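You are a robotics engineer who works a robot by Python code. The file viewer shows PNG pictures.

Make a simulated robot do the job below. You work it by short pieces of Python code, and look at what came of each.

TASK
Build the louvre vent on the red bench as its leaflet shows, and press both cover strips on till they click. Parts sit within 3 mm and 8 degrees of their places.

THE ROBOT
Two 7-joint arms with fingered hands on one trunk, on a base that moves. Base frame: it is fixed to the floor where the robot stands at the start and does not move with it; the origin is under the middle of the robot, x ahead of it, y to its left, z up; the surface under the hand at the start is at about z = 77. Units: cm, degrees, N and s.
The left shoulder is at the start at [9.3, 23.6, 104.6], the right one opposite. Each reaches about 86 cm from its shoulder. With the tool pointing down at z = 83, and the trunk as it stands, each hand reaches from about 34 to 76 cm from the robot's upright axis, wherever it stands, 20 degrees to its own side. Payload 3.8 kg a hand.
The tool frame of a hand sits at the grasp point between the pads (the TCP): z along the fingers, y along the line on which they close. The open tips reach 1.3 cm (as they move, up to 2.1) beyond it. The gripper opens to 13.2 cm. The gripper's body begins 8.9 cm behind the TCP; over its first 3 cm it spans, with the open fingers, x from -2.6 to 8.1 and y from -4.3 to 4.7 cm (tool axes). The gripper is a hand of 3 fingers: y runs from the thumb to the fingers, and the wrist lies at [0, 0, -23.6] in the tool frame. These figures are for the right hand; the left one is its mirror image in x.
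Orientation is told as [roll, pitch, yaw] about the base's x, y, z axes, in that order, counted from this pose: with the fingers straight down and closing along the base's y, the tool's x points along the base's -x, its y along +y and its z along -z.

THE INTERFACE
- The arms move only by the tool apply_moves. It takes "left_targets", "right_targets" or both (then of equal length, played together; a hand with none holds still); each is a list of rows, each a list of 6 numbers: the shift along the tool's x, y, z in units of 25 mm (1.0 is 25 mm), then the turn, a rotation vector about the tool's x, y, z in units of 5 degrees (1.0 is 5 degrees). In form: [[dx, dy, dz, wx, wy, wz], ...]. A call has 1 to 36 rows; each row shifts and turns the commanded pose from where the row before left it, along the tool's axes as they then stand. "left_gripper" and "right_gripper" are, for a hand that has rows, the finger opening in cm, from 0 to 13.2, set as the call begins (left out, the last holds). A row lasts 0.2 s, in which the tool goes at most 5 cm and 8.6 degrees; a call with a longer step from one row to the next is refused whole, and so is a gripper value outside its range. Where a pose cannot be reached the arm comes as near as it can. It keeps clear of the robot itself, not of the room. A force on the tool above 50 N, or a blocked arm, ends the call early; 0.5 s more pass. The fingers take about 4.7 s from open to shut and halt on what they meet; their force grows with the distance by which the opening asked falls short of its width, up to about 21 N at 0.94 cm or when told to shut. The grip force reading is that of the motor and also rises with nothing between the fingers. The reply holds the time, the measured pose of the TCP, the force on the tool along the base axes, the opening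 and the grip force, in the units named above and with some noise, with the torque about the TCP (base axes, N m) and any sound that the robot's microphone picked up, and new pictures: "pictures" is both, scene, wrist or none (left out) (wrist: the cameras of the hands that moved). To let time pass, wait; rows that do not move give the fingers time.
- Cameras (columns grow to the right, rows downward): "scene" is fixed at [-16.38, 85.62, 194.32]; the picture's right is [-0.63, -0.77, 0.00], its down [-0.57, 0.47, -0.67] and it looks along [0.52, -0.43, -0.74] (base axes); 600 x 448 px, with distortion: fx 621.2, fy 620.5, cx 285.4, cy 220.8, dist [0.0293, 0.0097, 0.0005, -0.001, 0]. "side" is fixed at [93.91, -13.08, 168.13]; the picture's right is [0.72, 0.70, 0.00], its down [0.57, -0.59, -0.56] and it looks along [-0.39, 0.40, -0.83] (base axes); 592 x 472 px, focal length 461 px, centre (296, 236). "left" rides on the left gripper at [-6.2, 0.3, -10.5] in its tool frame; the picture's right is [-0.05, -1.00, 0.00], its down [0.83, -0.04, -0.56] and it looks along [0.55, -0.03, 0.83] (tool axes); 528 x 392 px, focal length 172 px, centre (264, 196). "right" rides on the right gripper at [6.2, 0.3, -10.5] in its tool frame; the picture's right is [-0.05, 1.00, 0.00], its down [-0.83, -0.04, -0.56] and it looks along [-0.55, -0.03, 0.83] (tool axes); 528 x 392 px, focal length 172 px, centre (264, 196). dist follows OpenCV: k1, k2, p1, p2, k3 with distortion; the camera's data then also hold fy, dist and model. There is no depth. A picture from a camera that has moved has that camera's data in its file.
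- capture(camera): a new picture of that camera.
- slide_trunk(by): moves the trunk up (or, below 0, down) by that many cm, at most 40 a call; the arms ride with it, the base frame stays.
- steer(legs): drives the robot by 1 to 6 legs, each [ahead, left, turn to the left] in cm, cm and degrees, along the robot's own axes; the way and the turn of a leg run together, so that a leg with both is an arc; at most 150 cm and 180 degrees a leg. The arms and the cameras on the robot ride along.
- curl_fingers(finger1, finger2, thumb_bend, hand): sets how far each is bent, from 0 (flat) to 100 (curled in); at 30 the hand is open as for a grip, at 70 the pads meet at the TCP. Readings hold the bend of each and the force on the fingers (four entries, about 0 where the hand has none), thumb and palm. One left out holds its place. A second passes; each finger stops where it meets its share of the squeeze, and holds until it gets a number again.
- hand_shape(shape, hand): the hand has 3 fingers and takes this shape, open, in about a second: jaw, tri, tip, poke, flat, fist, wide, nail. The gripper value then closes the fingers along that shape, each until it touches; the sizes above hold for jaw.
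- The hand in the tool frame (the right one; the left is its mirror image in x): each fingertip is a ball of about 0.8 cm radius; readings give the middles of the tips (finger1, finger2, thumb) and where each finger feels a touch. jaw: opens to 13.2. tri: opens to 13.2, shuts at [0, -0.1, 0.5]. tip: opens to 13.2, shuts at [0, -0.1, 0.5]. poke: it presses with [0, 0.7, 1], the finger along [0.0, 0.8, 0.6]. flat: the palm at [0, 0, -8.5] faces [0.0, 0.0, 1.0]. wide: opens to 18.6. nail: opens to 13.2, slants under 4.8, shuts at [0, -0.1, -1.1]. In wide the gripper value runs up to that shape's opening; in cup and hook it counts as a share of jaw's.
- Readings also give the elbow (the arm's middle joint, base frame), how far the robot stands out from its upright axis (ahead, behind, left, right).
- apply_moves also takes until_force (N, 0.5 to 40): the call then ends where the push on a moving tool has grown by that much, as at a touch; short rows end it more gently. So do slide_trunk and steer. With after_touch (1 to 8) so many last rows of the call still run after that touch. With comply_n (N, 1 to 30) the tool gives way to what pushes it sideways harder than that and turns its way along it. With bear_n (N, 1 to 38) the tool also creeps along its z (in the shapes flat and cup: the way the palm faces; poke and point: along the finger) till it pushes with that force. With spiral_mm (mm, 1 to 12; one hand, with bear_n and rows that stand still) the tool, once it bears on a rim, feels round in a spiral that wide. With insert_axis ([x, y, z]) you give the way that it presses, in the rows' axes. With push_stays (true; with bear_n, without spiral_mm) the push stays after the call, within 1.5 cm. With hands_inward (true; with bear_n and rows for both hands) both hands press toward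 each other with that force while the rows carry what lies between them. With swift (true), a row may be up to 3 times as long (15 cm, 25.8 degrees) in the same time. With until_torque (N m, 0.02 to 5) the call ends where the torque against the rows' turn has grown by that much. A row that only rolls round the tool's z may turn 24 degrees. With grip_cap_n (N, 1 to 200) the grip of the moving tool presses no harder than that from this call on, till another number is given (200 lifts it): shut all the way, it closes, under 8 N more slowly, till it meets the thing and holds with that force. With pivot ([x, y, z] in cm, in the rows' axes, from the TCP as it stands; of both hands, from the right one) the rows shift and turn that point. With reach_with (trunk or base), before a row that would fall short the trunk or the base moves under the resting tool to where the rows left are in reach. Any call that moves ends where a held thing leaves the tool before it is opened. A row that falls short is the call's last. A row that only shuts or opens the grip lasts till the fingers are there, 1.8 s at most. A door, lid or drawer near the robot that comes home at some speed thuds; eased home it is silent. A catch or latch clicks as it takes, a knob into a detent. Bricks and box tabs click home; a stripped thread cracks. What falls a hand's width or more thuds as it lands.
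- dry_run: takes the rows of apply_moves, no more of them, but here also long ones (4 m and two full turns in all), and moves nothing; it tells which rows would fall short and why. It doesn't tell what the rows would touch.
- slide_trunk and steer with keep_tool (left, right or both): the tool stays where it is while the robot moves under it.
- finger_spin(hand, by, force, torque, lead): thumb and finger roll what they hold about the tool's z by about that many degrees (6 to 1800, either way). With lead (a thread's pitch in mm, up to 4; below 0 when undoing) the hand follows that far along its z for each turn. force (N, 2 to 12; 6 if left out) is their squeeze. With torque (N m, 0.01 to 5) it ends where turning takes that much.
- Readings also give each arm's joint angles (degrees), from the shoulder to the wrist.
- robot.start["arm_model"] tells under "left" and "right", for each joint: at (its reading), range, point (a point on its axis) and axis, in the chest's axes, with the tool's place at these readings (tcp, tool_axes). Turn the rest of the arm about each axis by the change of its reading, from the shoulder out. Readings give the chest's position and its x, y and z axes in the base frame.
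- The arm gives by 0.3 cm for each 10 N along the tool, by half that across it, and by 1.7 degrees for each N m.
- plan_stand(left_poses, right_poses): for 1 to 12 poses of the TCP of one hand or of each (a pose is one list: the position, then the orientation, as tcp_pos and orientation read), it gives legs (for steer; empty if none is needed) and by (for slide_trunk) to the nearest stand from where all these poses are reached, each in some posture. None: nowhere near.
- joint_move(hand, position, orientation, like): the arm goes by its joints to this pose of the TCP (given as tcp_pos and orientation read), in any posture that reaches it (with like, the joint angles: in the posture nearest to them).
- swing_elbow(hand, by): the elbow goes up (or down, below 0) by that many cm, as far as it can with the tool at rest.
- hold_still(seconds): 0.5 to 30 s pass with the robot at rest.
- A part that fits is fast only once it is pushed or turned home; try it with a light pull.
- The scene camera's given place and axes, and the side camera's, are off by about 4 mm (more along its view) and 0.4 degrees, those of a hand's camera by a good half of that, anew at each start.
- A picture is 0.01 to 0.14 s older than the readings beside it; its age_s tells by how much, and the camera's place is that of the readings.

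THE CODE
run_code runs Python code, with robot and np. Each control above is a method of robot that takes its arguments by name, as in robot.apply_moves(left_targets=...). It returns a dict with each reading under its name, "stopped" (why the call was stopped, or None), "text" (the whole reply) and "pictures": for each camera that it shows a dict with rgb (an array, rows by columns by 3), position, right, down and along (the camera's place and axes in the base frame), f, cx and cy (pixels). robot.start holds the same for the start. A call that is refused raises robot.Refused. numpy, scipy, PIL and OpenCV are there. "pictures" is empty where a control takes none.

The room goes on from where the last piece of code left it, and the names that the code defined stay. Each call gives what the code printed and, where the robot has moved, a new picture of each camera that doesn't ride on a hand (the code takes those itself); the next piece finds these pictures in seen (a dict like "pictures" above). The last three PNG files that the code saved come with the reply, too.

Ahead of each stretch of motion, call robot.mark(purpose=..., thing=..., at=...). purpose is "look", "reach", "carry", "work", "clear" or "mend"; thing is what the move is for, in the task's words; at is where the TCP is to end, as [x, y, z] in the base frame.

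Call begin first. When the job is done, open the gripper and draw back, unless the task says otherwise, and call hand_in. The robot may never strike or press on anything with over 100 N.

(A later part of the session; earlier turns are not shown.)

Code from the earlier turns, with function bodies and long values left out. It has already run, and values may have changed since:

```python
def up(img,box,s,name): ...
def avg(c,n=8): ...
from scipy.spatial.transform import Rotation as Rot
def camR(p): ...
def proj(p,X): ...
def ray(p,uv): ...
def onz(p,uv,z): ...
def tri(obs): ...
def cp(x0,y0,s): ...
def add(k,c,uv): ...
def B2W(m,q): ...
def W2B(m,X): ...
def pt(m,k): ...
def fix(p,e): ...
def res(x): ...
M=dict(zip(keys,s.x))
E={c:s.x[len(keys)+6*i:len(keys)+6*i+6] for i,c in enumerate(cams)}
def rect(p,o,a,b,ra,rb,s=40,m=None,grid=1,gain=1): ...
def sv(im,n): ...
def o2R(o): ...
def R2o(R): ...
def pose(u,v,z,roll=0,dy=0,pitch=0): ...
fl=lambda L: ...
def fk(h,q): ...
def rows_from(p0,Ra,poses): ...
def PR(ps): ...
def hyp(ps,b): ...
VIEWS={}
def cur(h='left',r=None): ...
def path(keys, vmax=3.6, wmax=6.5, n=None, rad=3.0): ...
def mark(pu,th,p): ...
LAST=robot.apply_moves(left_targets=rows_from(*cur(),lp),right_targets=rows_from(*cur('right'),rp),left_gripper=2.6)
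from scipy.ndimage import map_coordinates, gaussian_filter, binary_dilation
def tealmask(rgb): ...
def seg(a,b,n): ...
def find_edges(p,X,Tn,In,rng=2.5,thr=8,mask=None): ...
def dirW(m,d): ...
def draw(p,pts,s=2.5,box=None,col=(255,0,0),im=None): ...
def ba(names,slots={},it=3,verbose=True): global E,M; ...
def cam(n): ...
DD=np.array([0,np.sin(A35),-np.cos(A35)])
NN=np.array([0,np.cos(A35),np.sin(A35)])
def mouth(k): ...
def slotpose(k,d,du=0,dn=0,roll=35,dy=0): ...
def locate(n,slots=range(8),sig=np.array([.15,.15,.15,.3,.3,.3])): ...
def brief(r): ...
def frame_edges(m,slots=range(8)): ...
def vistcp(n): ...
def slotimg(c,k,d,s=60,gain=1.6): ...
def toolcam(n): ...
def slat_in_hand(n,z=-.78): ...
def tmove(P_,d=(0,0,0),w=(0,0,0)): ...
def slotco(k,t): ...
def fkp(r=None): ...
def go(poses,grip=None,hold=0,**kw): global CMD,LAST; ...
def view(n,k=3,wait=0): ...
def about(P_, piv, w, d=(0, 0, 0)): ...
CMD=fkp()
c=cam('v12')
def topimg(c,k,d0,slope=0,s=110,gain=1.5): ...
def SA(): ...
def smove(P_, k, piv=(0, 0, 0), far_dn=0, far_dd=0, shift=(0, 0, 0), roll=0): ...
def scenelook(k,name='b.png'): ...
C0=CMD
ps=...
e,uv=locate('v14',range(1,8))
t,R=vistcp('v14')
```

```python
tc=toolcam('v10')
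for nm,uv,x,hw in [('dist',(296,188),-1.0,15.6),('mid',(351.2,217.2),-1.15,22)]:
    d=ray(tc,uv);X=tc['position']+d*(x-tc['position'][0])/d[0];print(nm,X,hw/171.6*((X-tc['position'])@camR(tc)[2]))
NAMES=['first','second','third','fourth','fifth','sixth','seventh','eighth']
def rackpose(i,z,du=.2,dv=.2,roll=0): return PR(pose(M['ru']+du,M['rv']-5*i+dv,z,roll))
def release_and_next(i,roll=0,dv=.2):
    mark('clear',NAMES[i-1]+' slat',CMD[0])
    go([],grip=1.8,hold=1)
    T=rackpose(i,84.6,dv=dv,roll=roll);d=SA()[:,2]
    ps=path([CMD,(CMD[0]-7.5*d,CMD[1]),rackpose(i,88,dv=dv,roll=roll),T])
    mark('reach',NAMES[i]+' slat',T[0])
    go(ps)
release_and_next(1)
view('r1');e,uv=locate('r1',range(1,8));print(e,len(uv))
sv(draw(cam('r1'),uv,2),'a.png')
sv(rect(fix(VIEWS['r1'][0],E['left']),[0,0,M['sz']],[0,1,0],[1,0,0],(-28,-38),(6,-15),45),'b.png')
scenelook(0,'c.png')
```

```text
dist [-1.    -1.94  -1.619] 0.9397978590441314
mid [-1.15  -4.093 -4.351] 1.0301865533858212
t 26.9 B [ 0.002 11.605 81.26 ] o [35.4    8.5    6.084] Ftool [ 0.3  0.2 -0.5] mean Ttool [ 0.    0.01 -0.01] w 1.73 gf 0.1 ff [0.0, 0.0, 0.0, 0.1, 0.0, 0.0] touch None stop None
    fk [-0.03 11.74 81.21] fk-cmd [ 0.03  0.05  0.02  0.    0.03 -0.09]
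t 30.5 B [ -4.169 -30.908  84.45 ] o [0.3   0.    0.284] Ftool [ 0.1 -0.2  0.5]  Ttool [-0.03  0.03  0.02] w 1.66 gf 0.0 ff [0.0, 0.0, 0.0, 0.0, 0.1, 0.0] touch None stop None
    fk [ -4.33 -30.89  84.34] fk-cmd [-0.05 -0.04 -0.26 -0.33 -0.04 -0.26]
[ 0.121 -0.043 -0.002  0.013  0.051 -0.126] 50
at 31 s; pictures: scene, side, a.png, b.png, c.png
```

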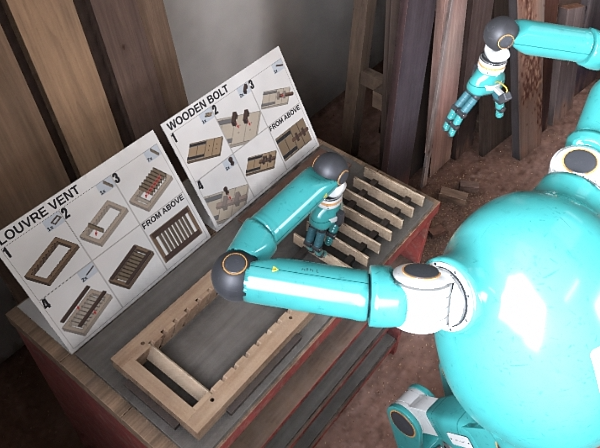

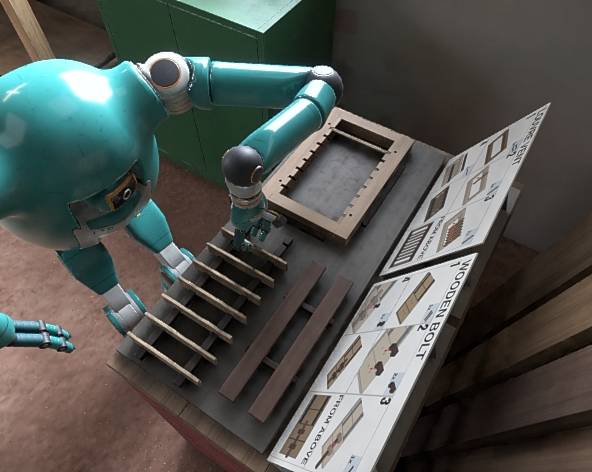

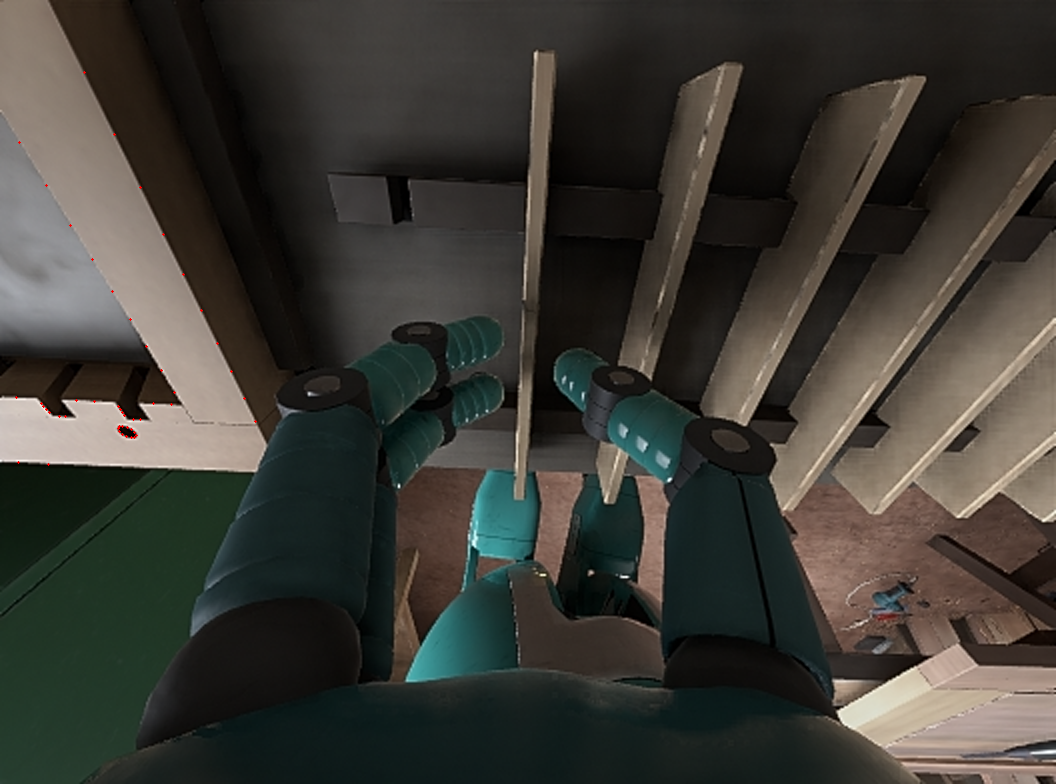

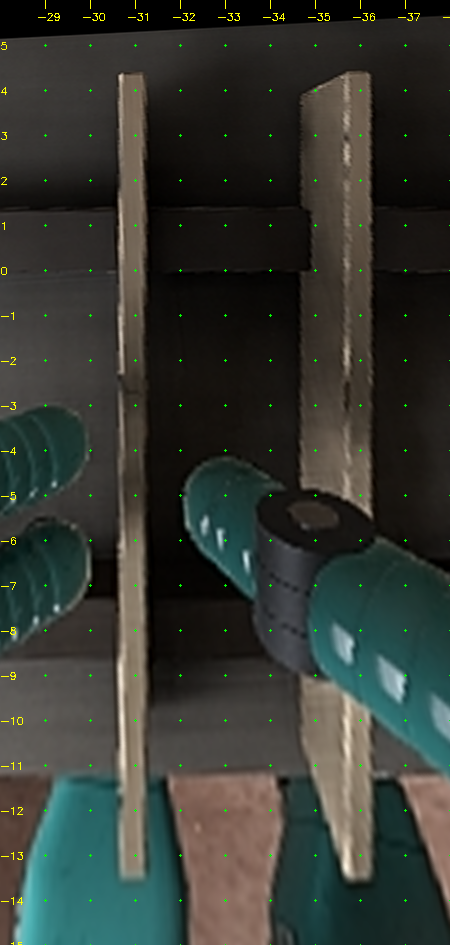

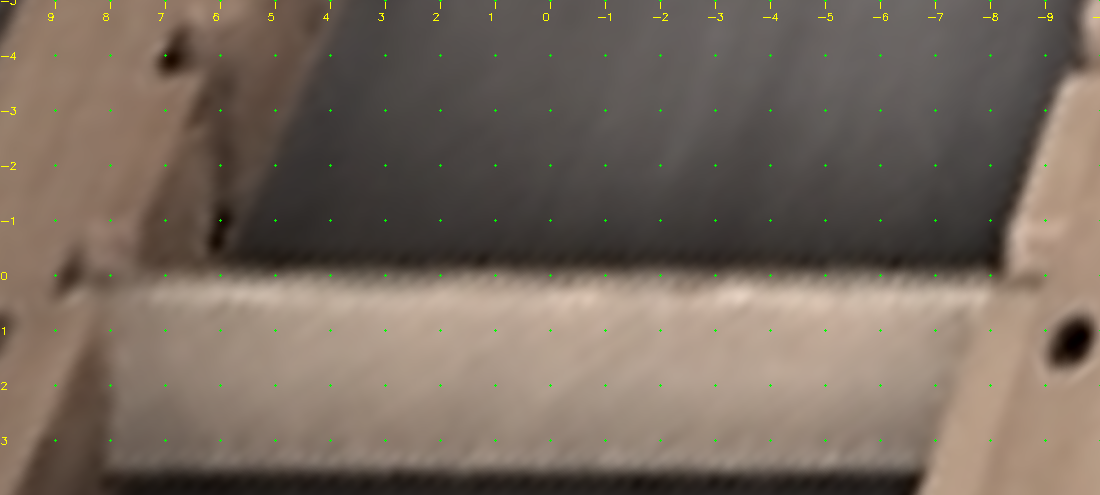

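```python
SL=17.88
def slat_fit(n,z0,x0=0.,y0=-.05):
    # top edge of the slat in the tool frame: centre x,y,z and yaw (pitch taken as 0)
    c=toolcam(n);g=c['rgb'][...,0].astype(float);z=z0
    def prof(X):
        q=proj(c,X)-.5;return map_coordinates(g,[q[...,1],q[...,0]],order=3,mode='nearest')
    k=np.array([0,y0])
    for it in range(3):
        ym=[]
        for xa,xb in [(-7.2,-4),(7.9,8.7)]:
            xs=np.linspace(xa,xb,12)+x0;ys=np.arange(-.7,.701,.01)
            X=np.stack(np.broadcast_arrays(xs[:,None],np.polyval(k,xs)[:,None]+ys[None,:],z),-1);pr=prof(X).mean(0)
            d=np.zeros_like(pr);d[4:-4]=pr[8:]-pr[:-8]
            best=max(((d[i]-d[j],i,j) for i in range(len(ys)) for j in range(i+48,min(i+66,len(ys)))))
            ym.append((xs.mean(),np.polyval(k,xs.mean())+ys[best[2]]-.3,ys[best[2]]-ys[best[1]]))
        ym=np.array(ym);k=np.polyfit(ym[:,0],ym[:,1],1);ends=[]
        for s in (-1,1):
            xs=x0+s*(SL/2+np.linspace(-.8,.8,161));pr=np.mean([prof(np.stack([xs,np.polyval(k,xs)+dy,0*xs+z],1)) for dy in (-.12,0,.12)],0)
            dd=pr[:-8]-pr[8:];i=dd.argmax();ends.append((xs[i+4],dd[i]))
        ends=np.array(ends);sc=SL/(ends[1,0]-ends[0,0]);cp_=c['position']
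        x0=cp_[0]+(ends[:,0].mean()-cp_[0])*sc;z=cp_[2]+(z-cp_[2])*sc
    out=np.array([x0,np.polyval(k,x0),z,np.degrees(k[0])]);print(n,'slat x,y,z,yaw',out,'widths',ym[:,2],'contrast',ends[:,1]);return out
def pick(i,roll=3,top=-.75):
    s=slat_fit(f'r{i}',fkp()[0][2]-82.38,.2);t,R=fkp()
    top_c=t+R@s[:3];print('slat top (fk frame)',W2B(M,top_c))
    Rg=o2R([roll,0,M['yaw']]);T=(top_c-Rg@[.25,-.07+np.radians(roll)*1.2,top],Rg)
    mark('reach',NAMES[i]+' slat',T[0])
    go(path([CMD,T],vmax=1.6),grip=1.4)
    go([],grip=0,hold=1,grip_cap_n=12)
    view(f'g{i}');return slat_fit(f'g{i}',top,.25)
G=pick(1)
def hoverpose(k,G,roll=3,back=1.3):
    # slat's bottom centre 'back' before the mouth, near end leading by 3 degrees
    R=o2R([35+roll,0,M['yaw']]);bot=np.array([G[0],G[1]-3.2*np.radians(roll),G[2]+3.2])
    P_=(B2W(M,mouth(k)-back*DD+[.15,0,0]-.05*NN)-R@bot,R)
    return smove(P_,k,(0,0,-back),0,-3)
def carry(k,G,roll=3):
    p,R=CMD;T=hoverpose(k,G,roll);d=SA()[:,2]
    ps=[(p+[0,0,z],R) for z in (.25,.65,1.3)]+path([(p+[0,0,1.3],R),(p+[0,0,6.3],R),(T[0]-3.2*d,T[1]),(T[0]-.25*d,T[1])])+[T]
    mark('carry',NAMES[k]+' slat',T[0]);go(ps)
    view(f'h{k}');e,uv=locate(f'h{k}',range(k+1,8));t,R=vistcp(f'h{k}');print('vis-fk',W2B(M,t)-W2B(M,fkp()[0]),e,len(uv));return uv
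if sum(LAST['left_finger forces'])>18:
    uv=carry(1,G)
    t,R=vistcp('h1');tc_=slotco(1,t+R@G[:3]);print('top centre',tc_)
    sv(draw(cam('h1'),uv,2),'a.png');sv(topimg(cam('h1'),1,tc_[2],-(SA().T@R[:,0])[2]),'b.png');scenelook(1,'c.png')
```

```text
r1 slat x,y,z,yaw [ 0.259 -0.052  1.964  0.289] widths [0.56 0.55] contrast [60.015 34.512]
slat top (fk frame) [ -4.582 -30.933  82.373]
t 31.6 B [ -4.442 -30.995  81.45 ] o [3.2   0.    0.084] Ftool [-0.4 -0.1  0.2]  Ttool [ 0.    0.   -0.01] w 1.44 gf 0.1 ff [0.1, 0.0, 0.0, 0.1, 0.0, 0.0] touch None stop None
    fk [ -4.38 -30.96  81.41] fk-cmd [-0.04 -0.08 -0.22 -0.19  0.05 -0.05]
t 32.9 B [ -4.432 -30.997  81.48 ] o [ 3.1   -0.1    0.084] Ftool [ 0.   0.2 -0.2] mean Ttool [-0.03  0.02 -0.03] w 0.28 gf 11.6 ff [5.7, 5.6, 0.1, 0.1, 11.4, 0.1] touch [[-1.2, 0.36, 0.52], [1.26, 0.31, 0.49], [-0.03, -0.28, 0.37]] stop None
    fk [ -4.34 -31.02  81.41] fk-cmd [-0.01 -0.13 -0.22 -0.08 -0.04 -0.07]
g1 slat x,y,z,yaw [ 0.202  0.036 -1.02   0.165] widths [0.63 0.55] contrast [62.026 27.123]
t 36.8 B [ 0.158  5.308 85.   ] o [38.    -2.7   -1.416] Ftool [-0.2 -0.6 -0.6]  Ttool [ 0.    0.   -0.02] w 0.18 gf 11.7 ff [5.4, 5.5, 0.1, 0.0, 11.2, 0.1] touch [[-1.26, 0.34, 0.49], [1.27, 0.33, 0.55], [-0.01, -0.28, 0.42]] stop None
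    fk [ 0.26  5.28 85.  ] fk-cmd [ 0.02 -0.09 -0.08  0.02  0.07 -0.24]
vis-fk [-0.009  0.122 -0.021] [-0.053 -0.025  0.081 -0.181  0.283  0.095] 93
top centre [-0.002 -0.091 -4.405]
at 37 s; pictures: scene, side, a.png, b.png, c.png
```

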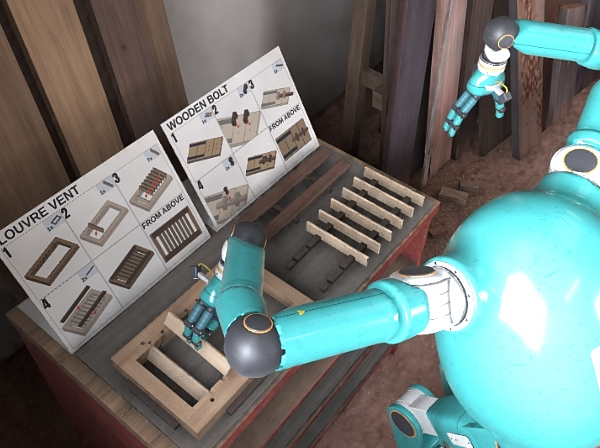

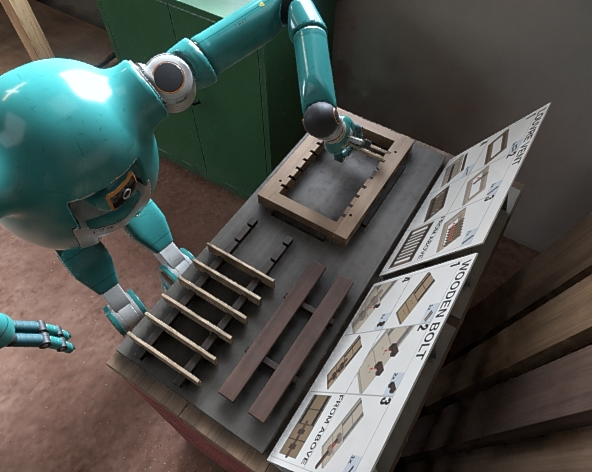

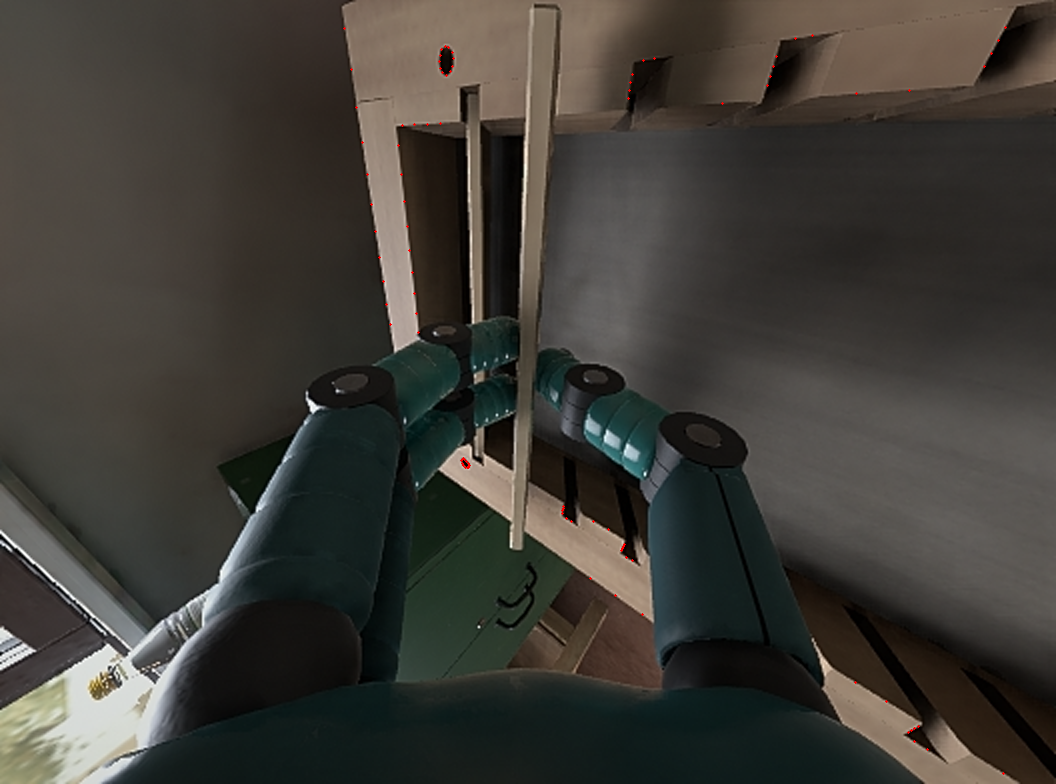

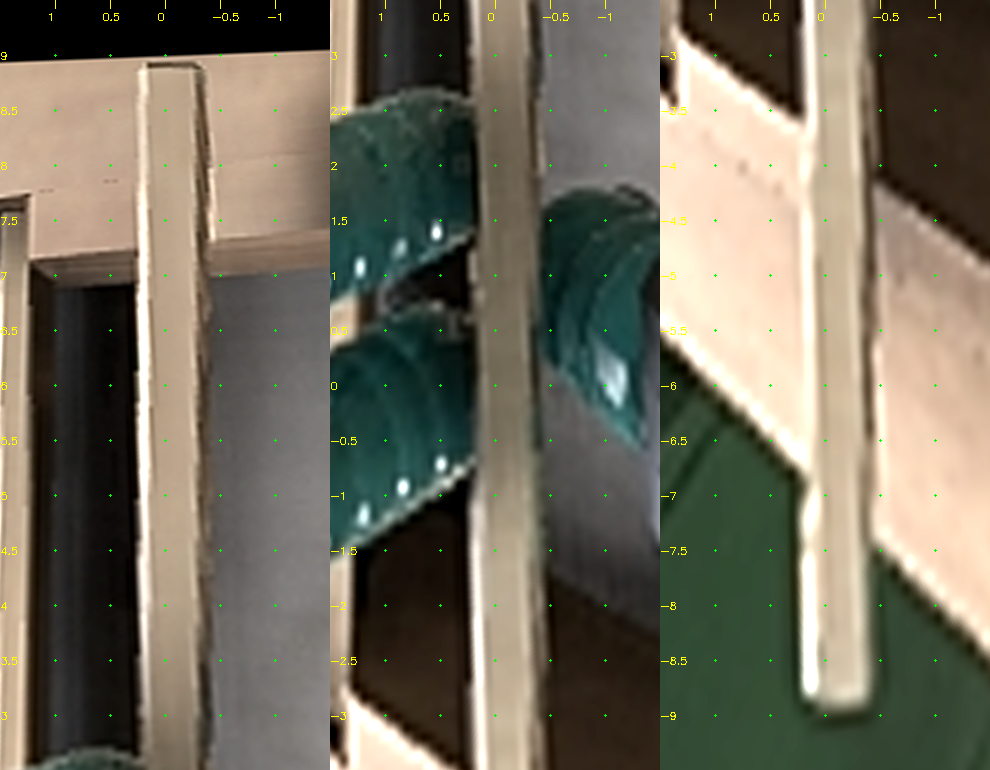

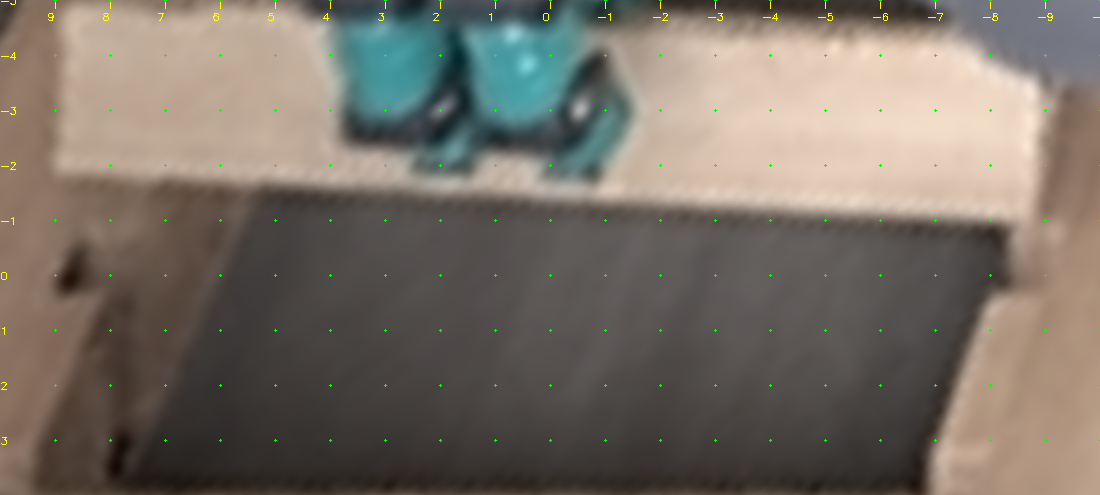

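```python
def state(n,k,G,roll=3):
    t,R=vistcp(n);A=SA();x=A.T@R@np.array([1,np.radians(G[3]),0]);top=slotco(k,t+R@G[:3])
    bot=top+A.T@R@np.array([0,-np.radians(roll),1])*3.2
    print(n,'top',top,'bot',bot,'near bot',bot+x*SL/2,'far bot',bot-x*SL/2);return top,bot,x
def enter(k,G,roll=3,nt=-.02,dend=.8):
    top,bot,x=state(f'h{k}',k,G,roll);nb=bot+x*SL/2
    off=slotco(k,CMD[0])-slotco(k,vistcp(f'h{k}')[0])
    yaw=np.degrees(x[1]);pit=np.degrees(np.arcsin(x[2]));dn=nt-nb[1];du=-8.99-nb[0];du0=-8.76-nb[0];C0=CMD
    st=[(0,du0,nb[2]+.2),(0,du0,-.2),(0,du0,.15),(0,du0+(du-du0)*.4,.4),(.05,du,.47),(.3,du,.52),(.6,du,.6),(.85,du,.68),(1,du+.02,dend)]
    ps=[smove(C0,k,nb+off,yaw,pit*f,(u,dn,d-nb[2])) for f,u,d in st]
    mark('carry',NAMES[k]+' slat',ps[-1][0]);go(ps)
    view(f'e{k}');locate(f'e{k}',range(k+1,8));G2=slat_fit(f'e{k}',G[2],G[0],G[1]);state(f'e{k}',k,G,roll);return G2
def home(k,G,roll=3):
    top,bot,x=state(f'e{k}',k,G,roll);C0=CMD;rest=3.5-bot[2]
    du=np.clip(-bot[0],-.08,.08);dn=np.clip(-top[1],-.05,.05)
    ss=[.25,.65,1.1,1.55,rest-.7,rest-.35,rest-.1,rest+.1,rest+.3]
    ps=[smove(C0,k,shift=(du,dn,s)) for s in ss]
    mark('carry',NAMES[k]+' slat',ps[-2][0]);go(ps,until_force=4)
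    view(f'b{k}');locate(f'b{k}',range(k+1,8));state(f'b{k}',k,G,roll)
Gh=slat_fit('h1',G[2],G[0],G[1])
G[1],G[3]=Gh[1],Gh[3]
if abs(Gh[3])<.5 and abs(Gh[1]-.036)<.06:
    G2=enter(1,G)
    t,R=vistcp('e1');tc_=slotco(1,t+R@G[:3])
    sv(draw(cam('e1'),[],2),'a.png');sv(topimg(cam('e1'),1,tc_[2],-(SA().T@R[:,0])[2]),'b.png');scenelook(1,'c.png')
```

```text
h1 slat x,y,z,yaw [ 0.244  0.058 -0.988  0.124] widths [0.54 0.59] contrast [74.693 50.425]
h1 top [-0.002 -0.069 -4.407] bot [ 0.166 -0.06  -1.207] near bot [-8.761 -0.079 -0.737] far bot [ 9.094 -0.04  -1.677]
t 38.9 B [ 0.242  6.474 83.5  ] o [38.2    0.2    0.084] Ftool [1.5 0.4 0.5]  Ttool [-0.03 -0.02  0.02] w 0.18 gf 12.2 ff [6.0, 5.3, 0.1, 0.1, 11.3, 0.0] touch [[-1.19, 0.27, 0.51], [1.28, 0.3, 0.57], [-0.04, -0.33, 0.38]] stop None
    fk [ 0.2   6.48 83.37] fk-cmd [ 0.04 -0.09 -0.08 -0.21  0.16 -0.05]
e1 slat x,y,z,yaw [ 0.178  0.068 -0.737 -0.   ] widths [0.55 0.55] contrast [78.147 51.547]
e1 top [-0.002 -0.016 -2.415] bot [-0.004  0.004  0.789] near bot [-8.944  0.028  0.782] far bot [ 8.936 -0.019  0.797]
at 39 s; pictures: scene, side, a.png, b.png, c.png
```

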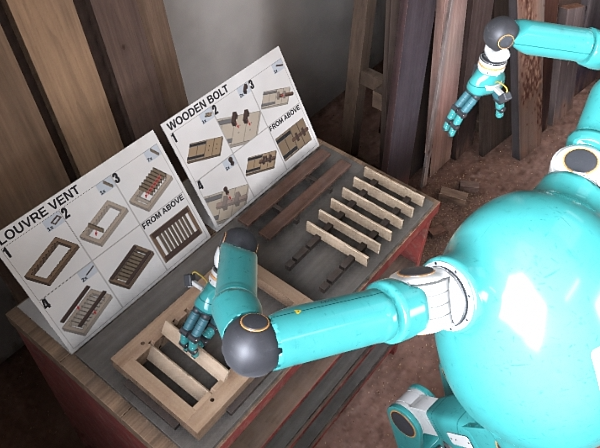

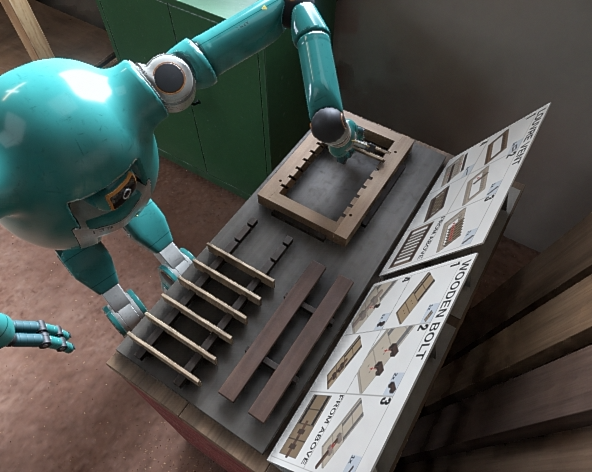

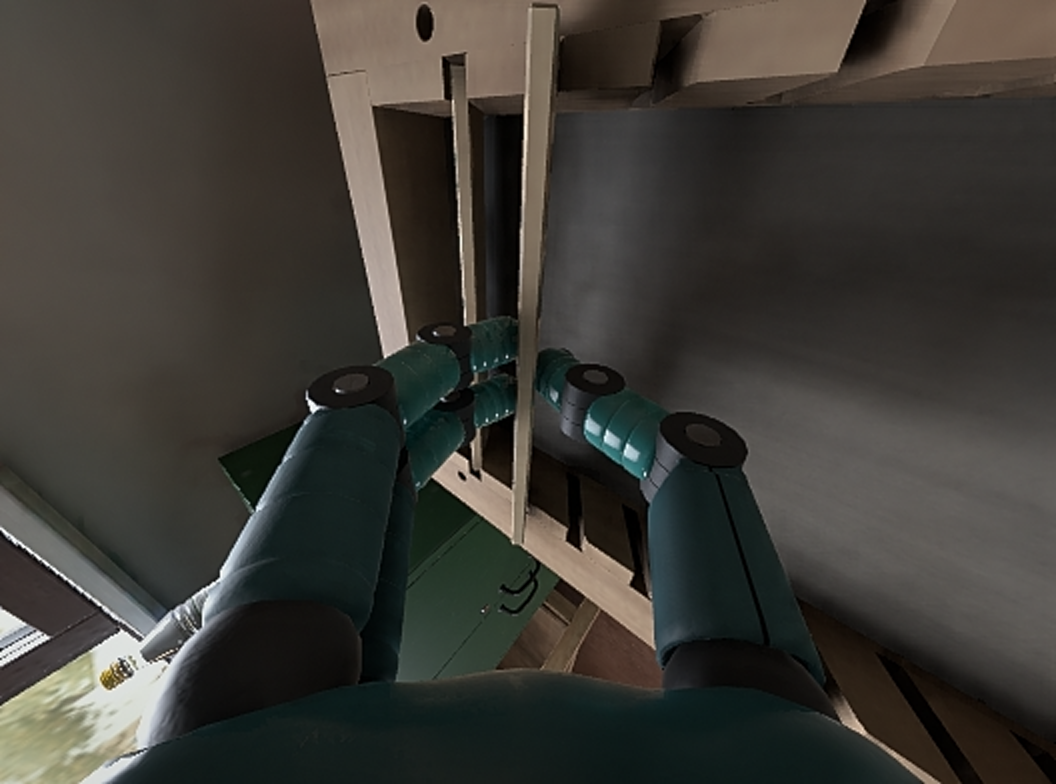

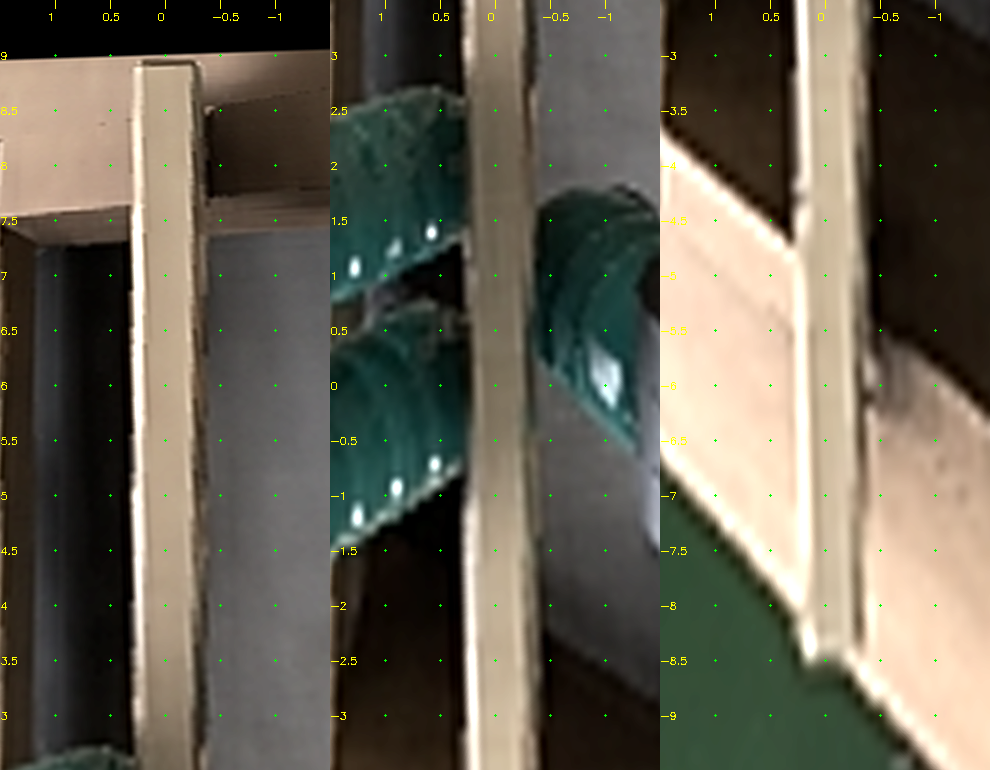

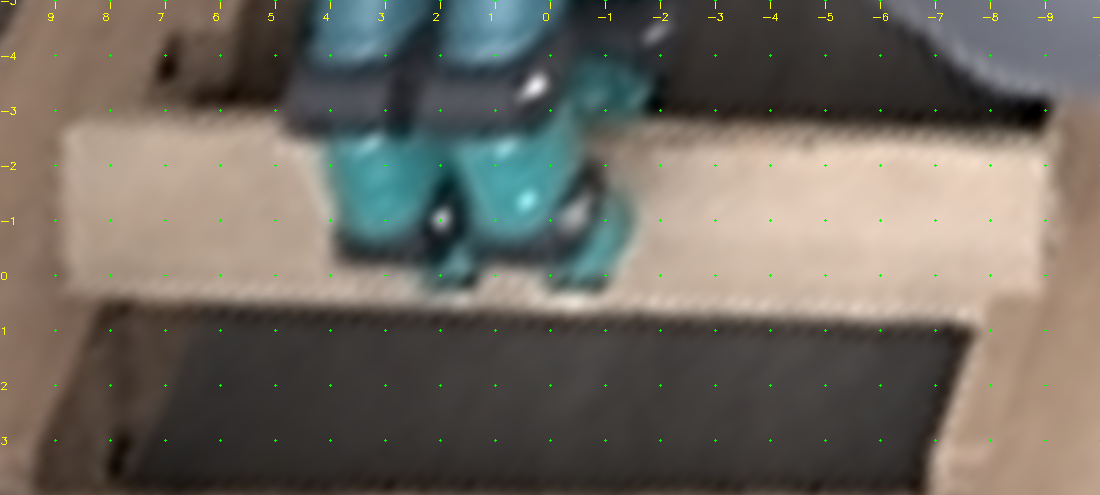

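```python
C0=CMD
ps=[smove(C0,1,(0,0,.8),0,a,(-.07,.03,s)) for a,s in [(.4,.1),(.8,.35),(1,.7)]]
go(ps,hold=2)
view('e1');locate('e1',range(2,8));G2=slat_fit('e1',G[2],G[0],G[1]);state('e1',1,G)
t,R=vistcp('e1');tc_=slotco(1,t+R@G[:3])
sv(topimg(cam('e1'),1,tc_[2],0),'b.png');scenelook(1,'c.png')
sv(np.hstack([rect(cam('h1'),mouth(0)+.3*DD,NN,[1,0,0],(1,-1),r,200,gain=1.5,grid=.25) for r in [(9.5,7.5),(-7.5,-9.5)]]),'a.png')
```

```text
t 40.0 B [ 0.212  6.827 82.92 ] o [38.3    0.6    0.484] Ftool [0.2 0.  0.3] mean Ttool [ 0.02 -0.01  0.  ] w 0.22 gf 12.1 ff [6.4, 6.0, 0.0, 0.0, 12.1, 0.1] touch [[-1.17, 0.29, 0.42], [1.25, 0.29, 0.54], [0.04, -0.29, 0.38]] stop None
    fk [ 0.27  6.83 82.86] fk-cmd [ 0.14 -0.16 -0.03 -0.28 -0.2  -0.2 ]
e1 slat x,y,z,yaw [ 0.253  0.044 -1.026  0.165] widths [0.54 0.55] contrast [80.429 30.076]
e1 top [ 0.053 -0.038 -1.811] bot [ 0.011 -0.012  1.393] near bot [-8.928  0.014  1.275] far bot [ 8.95  -0.038  1.512]
at 40 s; pictures: scene, side, b.png, c.png, a.png
```

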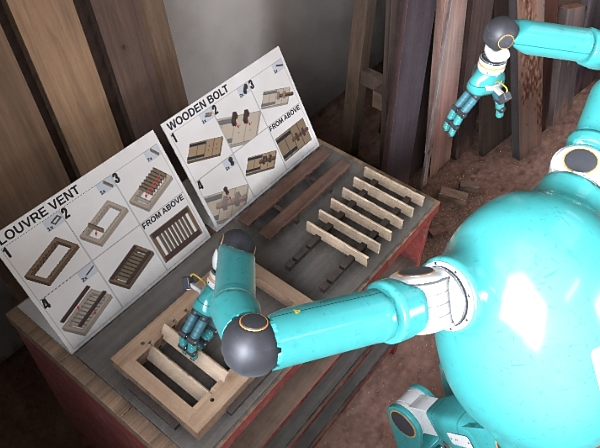

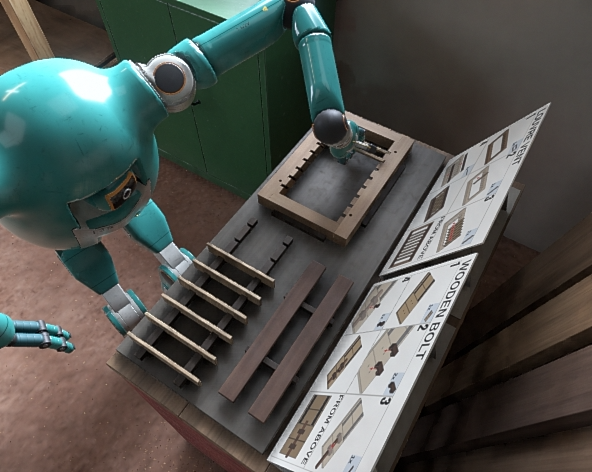

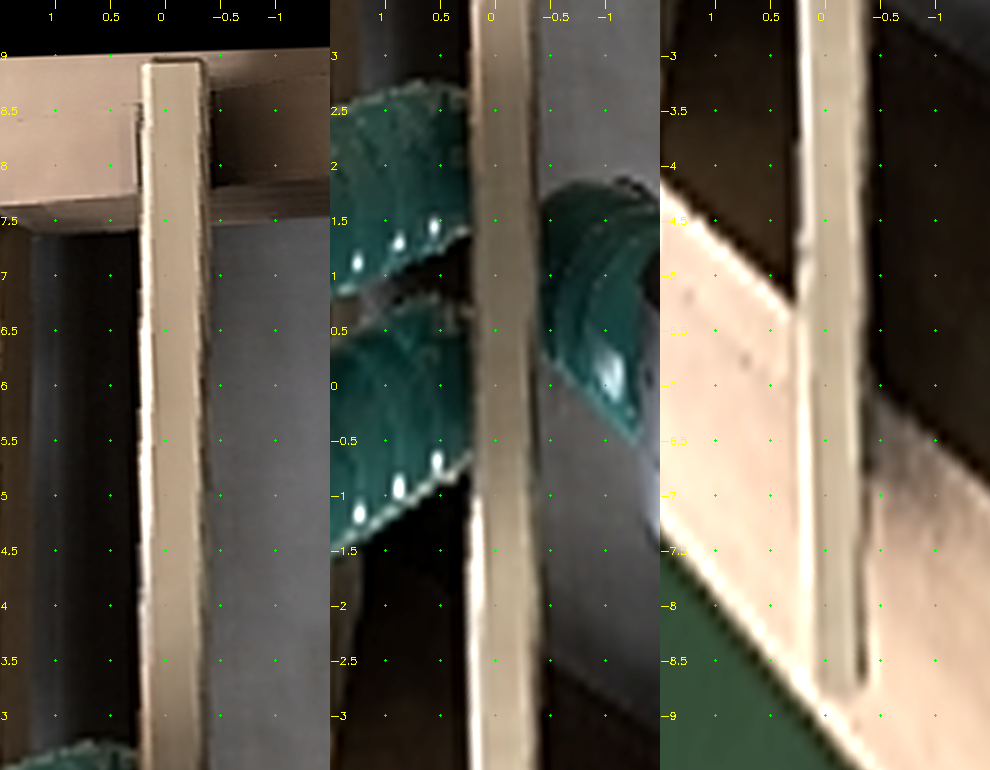

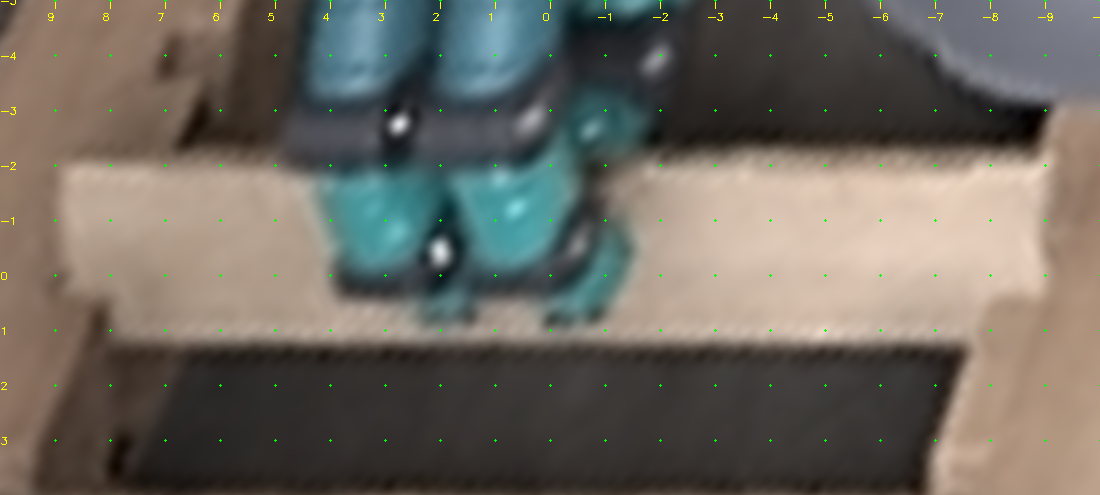

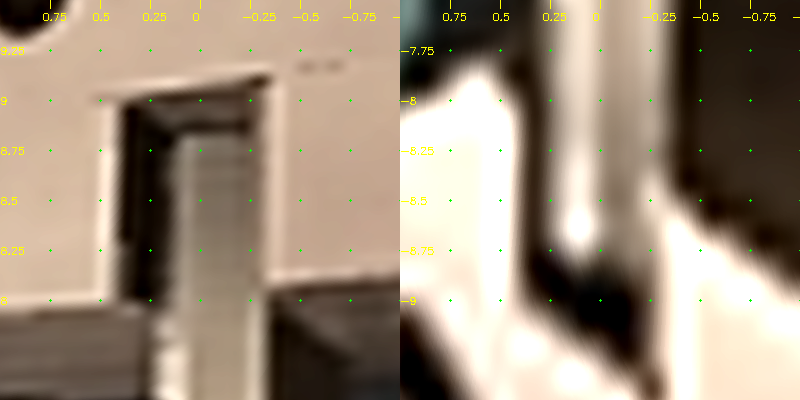

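```python
def home(k,G,roll=3):
    top,bot,x=state(f'e{k}',k,G,roll);C0=CMD;rest=3.5-bot[2]
    du=np.clip(-(bot[0]+top[0])/2-.02,-.08,.08);dn=np.clip(-top[1],-.05,.05)
    ss=[.25]+list(np.linspace(.25,rest-.35,int(np.ceil((rest-.6)/.48))+1)[1:])+[rest-.08,rest+.12,rest+.3,rest+.45]
    ps=[smove(C0,k,shift=(du,dn,s)) for s in ss]
    mark('carry',NAMES[k]+' slat',ps[-3][0]);go(ps,until_force=4)
    view(f'b{k}');locate(f'b{k}',range(k+1,8));return state(f'b{k}',k,G,roll)[1]
b=home(1,G);scenelook(1,'c.png')
if b[2]>3.35:
    release_and_next(2);view('r2')
    G=pick(2,top=-.65)
    if sum(LAST['left_finger forces'])>18:
        uv=carry(2,G);Gh=slat_fit('h2',G[2],G[0],G[1])
        t,R=vistcp('h2');tc_=slotco(2,t+R@G[:3]);state('h2',2,G)
        sv(draw(cam('h2'),uv,2),'a.png');sv(topimg(cam('h2'),2,tc_[2],-(SA().T@R[:,0])[2]),'b.png')
```

```text
e1 top [ 0.053 -0.038 -1.811] bot [ 0.011 -0.012  1.393] near bot [-8.928  0.014  1.275] far bot [ 8.95  -0.038  1.512]
t 42.5 B [ 0.125  8.355 81.23 ] o [38.3    0.6    0.484] Ftool [ 0.2  0.7 -0.6]  Ttool [-0.02  0.    0.  ] w 0.2 gf 12.3 ff [6.7, 6.3, 0.0, 0.0, 12.8, 0.0] touch [[-1.22, 0.3, 0.52], [1.19, 0.28, 0.43], [-0.05, -0.27, 0.34]] stop stopped in row 9 (left hand): the force on the tool changed by as much as was asked; the commanded pose now lies on the row's line, as far along as the tool got
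    fk [ 0.22  8.22 81.08] fk-cmd [0. 0. 0. 0. 0. 0.]
b1 top [-0.021  0.059  0.462] bot [-0.06   0.085  3.666] near bot [-8.999  0.108  3.557] far bot [8.88  0.061 3.774]
t 43.8 B [ 0.119  8.224 81.05 ] o [38.3    0.6    0.484] Ftool [ 0.1  0.4 -0.9] mean Ttool [ 0.    0.01 -0.01] w 1.71 gf 0.0 ff [0.0, 0.1, 0.2, 0.1, 0.8, 0.1] touch [None, None, [-0.52, -1.92, 1.34]] stop None
    fk [ 0.19  8.19 80.99] fk-cmd [-0.02 -0.03 -0.1   0.03  0.07  0.02]
t 47.5 B [ -4.579 -35.825  84.72 ] o [ 0.1    0.3   -0.016] Ftool [-0.4  0.7 -0.1]  Ttool [-0.03  0.05 -0.  ] w 1.69 gf 0.0 ff [0.0, 0.0, 0.0, 0.0, 0.0, 0.0] touch None stop None
    fk [ -4.35 -35.89  84.69] fk-cmd [-0.07 -0.04  0.09 -0.12  0.28  0.08]
r2 slat x,y,z,yaw [ 0.061 -0.22   2.353  0.   ] widths [0.57 0.55] contrast [51.84  32.924]
slat top (fk frame) [ -4.427 -36.101  82.337]
t 48.7 B [ -4.087 -35.966  81.86 ] o [2.9   0.3   0.084] Ftool [ 0.  -0.7  0.7]  Ttool [ 0.01 -0.01 -0.01] w 1.46 gf 0.1 ff [0.0, 0.0, 0.0, 0.0, 0.1, 0.0] touch None stop None
    fk [ -4.14 -36.08  81.84] fk-cmd [ 0.04 -0.02  0.15  0.09  0.31 -0.05]
t 49.8 B [ -4.05  -35.984  81.85 ] o [2.9   0.3   0.084] Ftool [ 0.4  0.1 -0.3] mean Ttool [-0.01  0.02 -0.01] w 0.43 gf 11.7 ff [4.8, 5.0, 0.0, 0.0, 9.6, 0.0] touch [[-1.23, 0.31, 0.44], [1.16, 0.29, 0.49], [-0.03, -0.26, 0.46]] stop None
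    fk [ -4.1  -36.05  81.79] fk-cmd [ 0.07  0.01  0.1  -0.    0.37 -0.04]
g2 slat x,y,z,yaw [ 0.291 -0.088 -0.533 -0.082] widths [0.55 0.5 ] contrast [48.58  15.814]
t 53.6 B [ 0.296  1.881 85.49 ] o [37.8   -2.2   -1.416] Ftool [-0.2 -0.8  1.1]  Ttool [ 0.01 -0.01 -0.01] w 0.39 gf 12.4 ff [5.1, 5.3, 0.0, 0.1, 10.5, 0.0] touch [[-1.19, 0.24, 0.47], [1.15, 0.27, 0.53], [0.07, -0.27, 0.44]] stop None
    fk [ 0.33  1.93 85.57] fk-cmd [ 0.03  0.16  0.02  0.3   0.35 -0.1 ]
vis-fk [ 0.009 -0.001 -0.027] [ 0.051  0.008  0.015 -0.111  0.141  0.038] 103
h2 slat x,y,z,yaw [ 0.329 -0.029 -0.522 -0.412] widths [0.55 0.55] contrast [69.935 61.514]
h2 top [ 0.019  0.078 -4.414] bot [ 0.174  0.069 -1.214] near bot [-8.756  0.052 -0.781] far bot [ 9.103  0.087 -1.646]
at 54 s; pictures: scene, side, c.png, a.png, b.png
```

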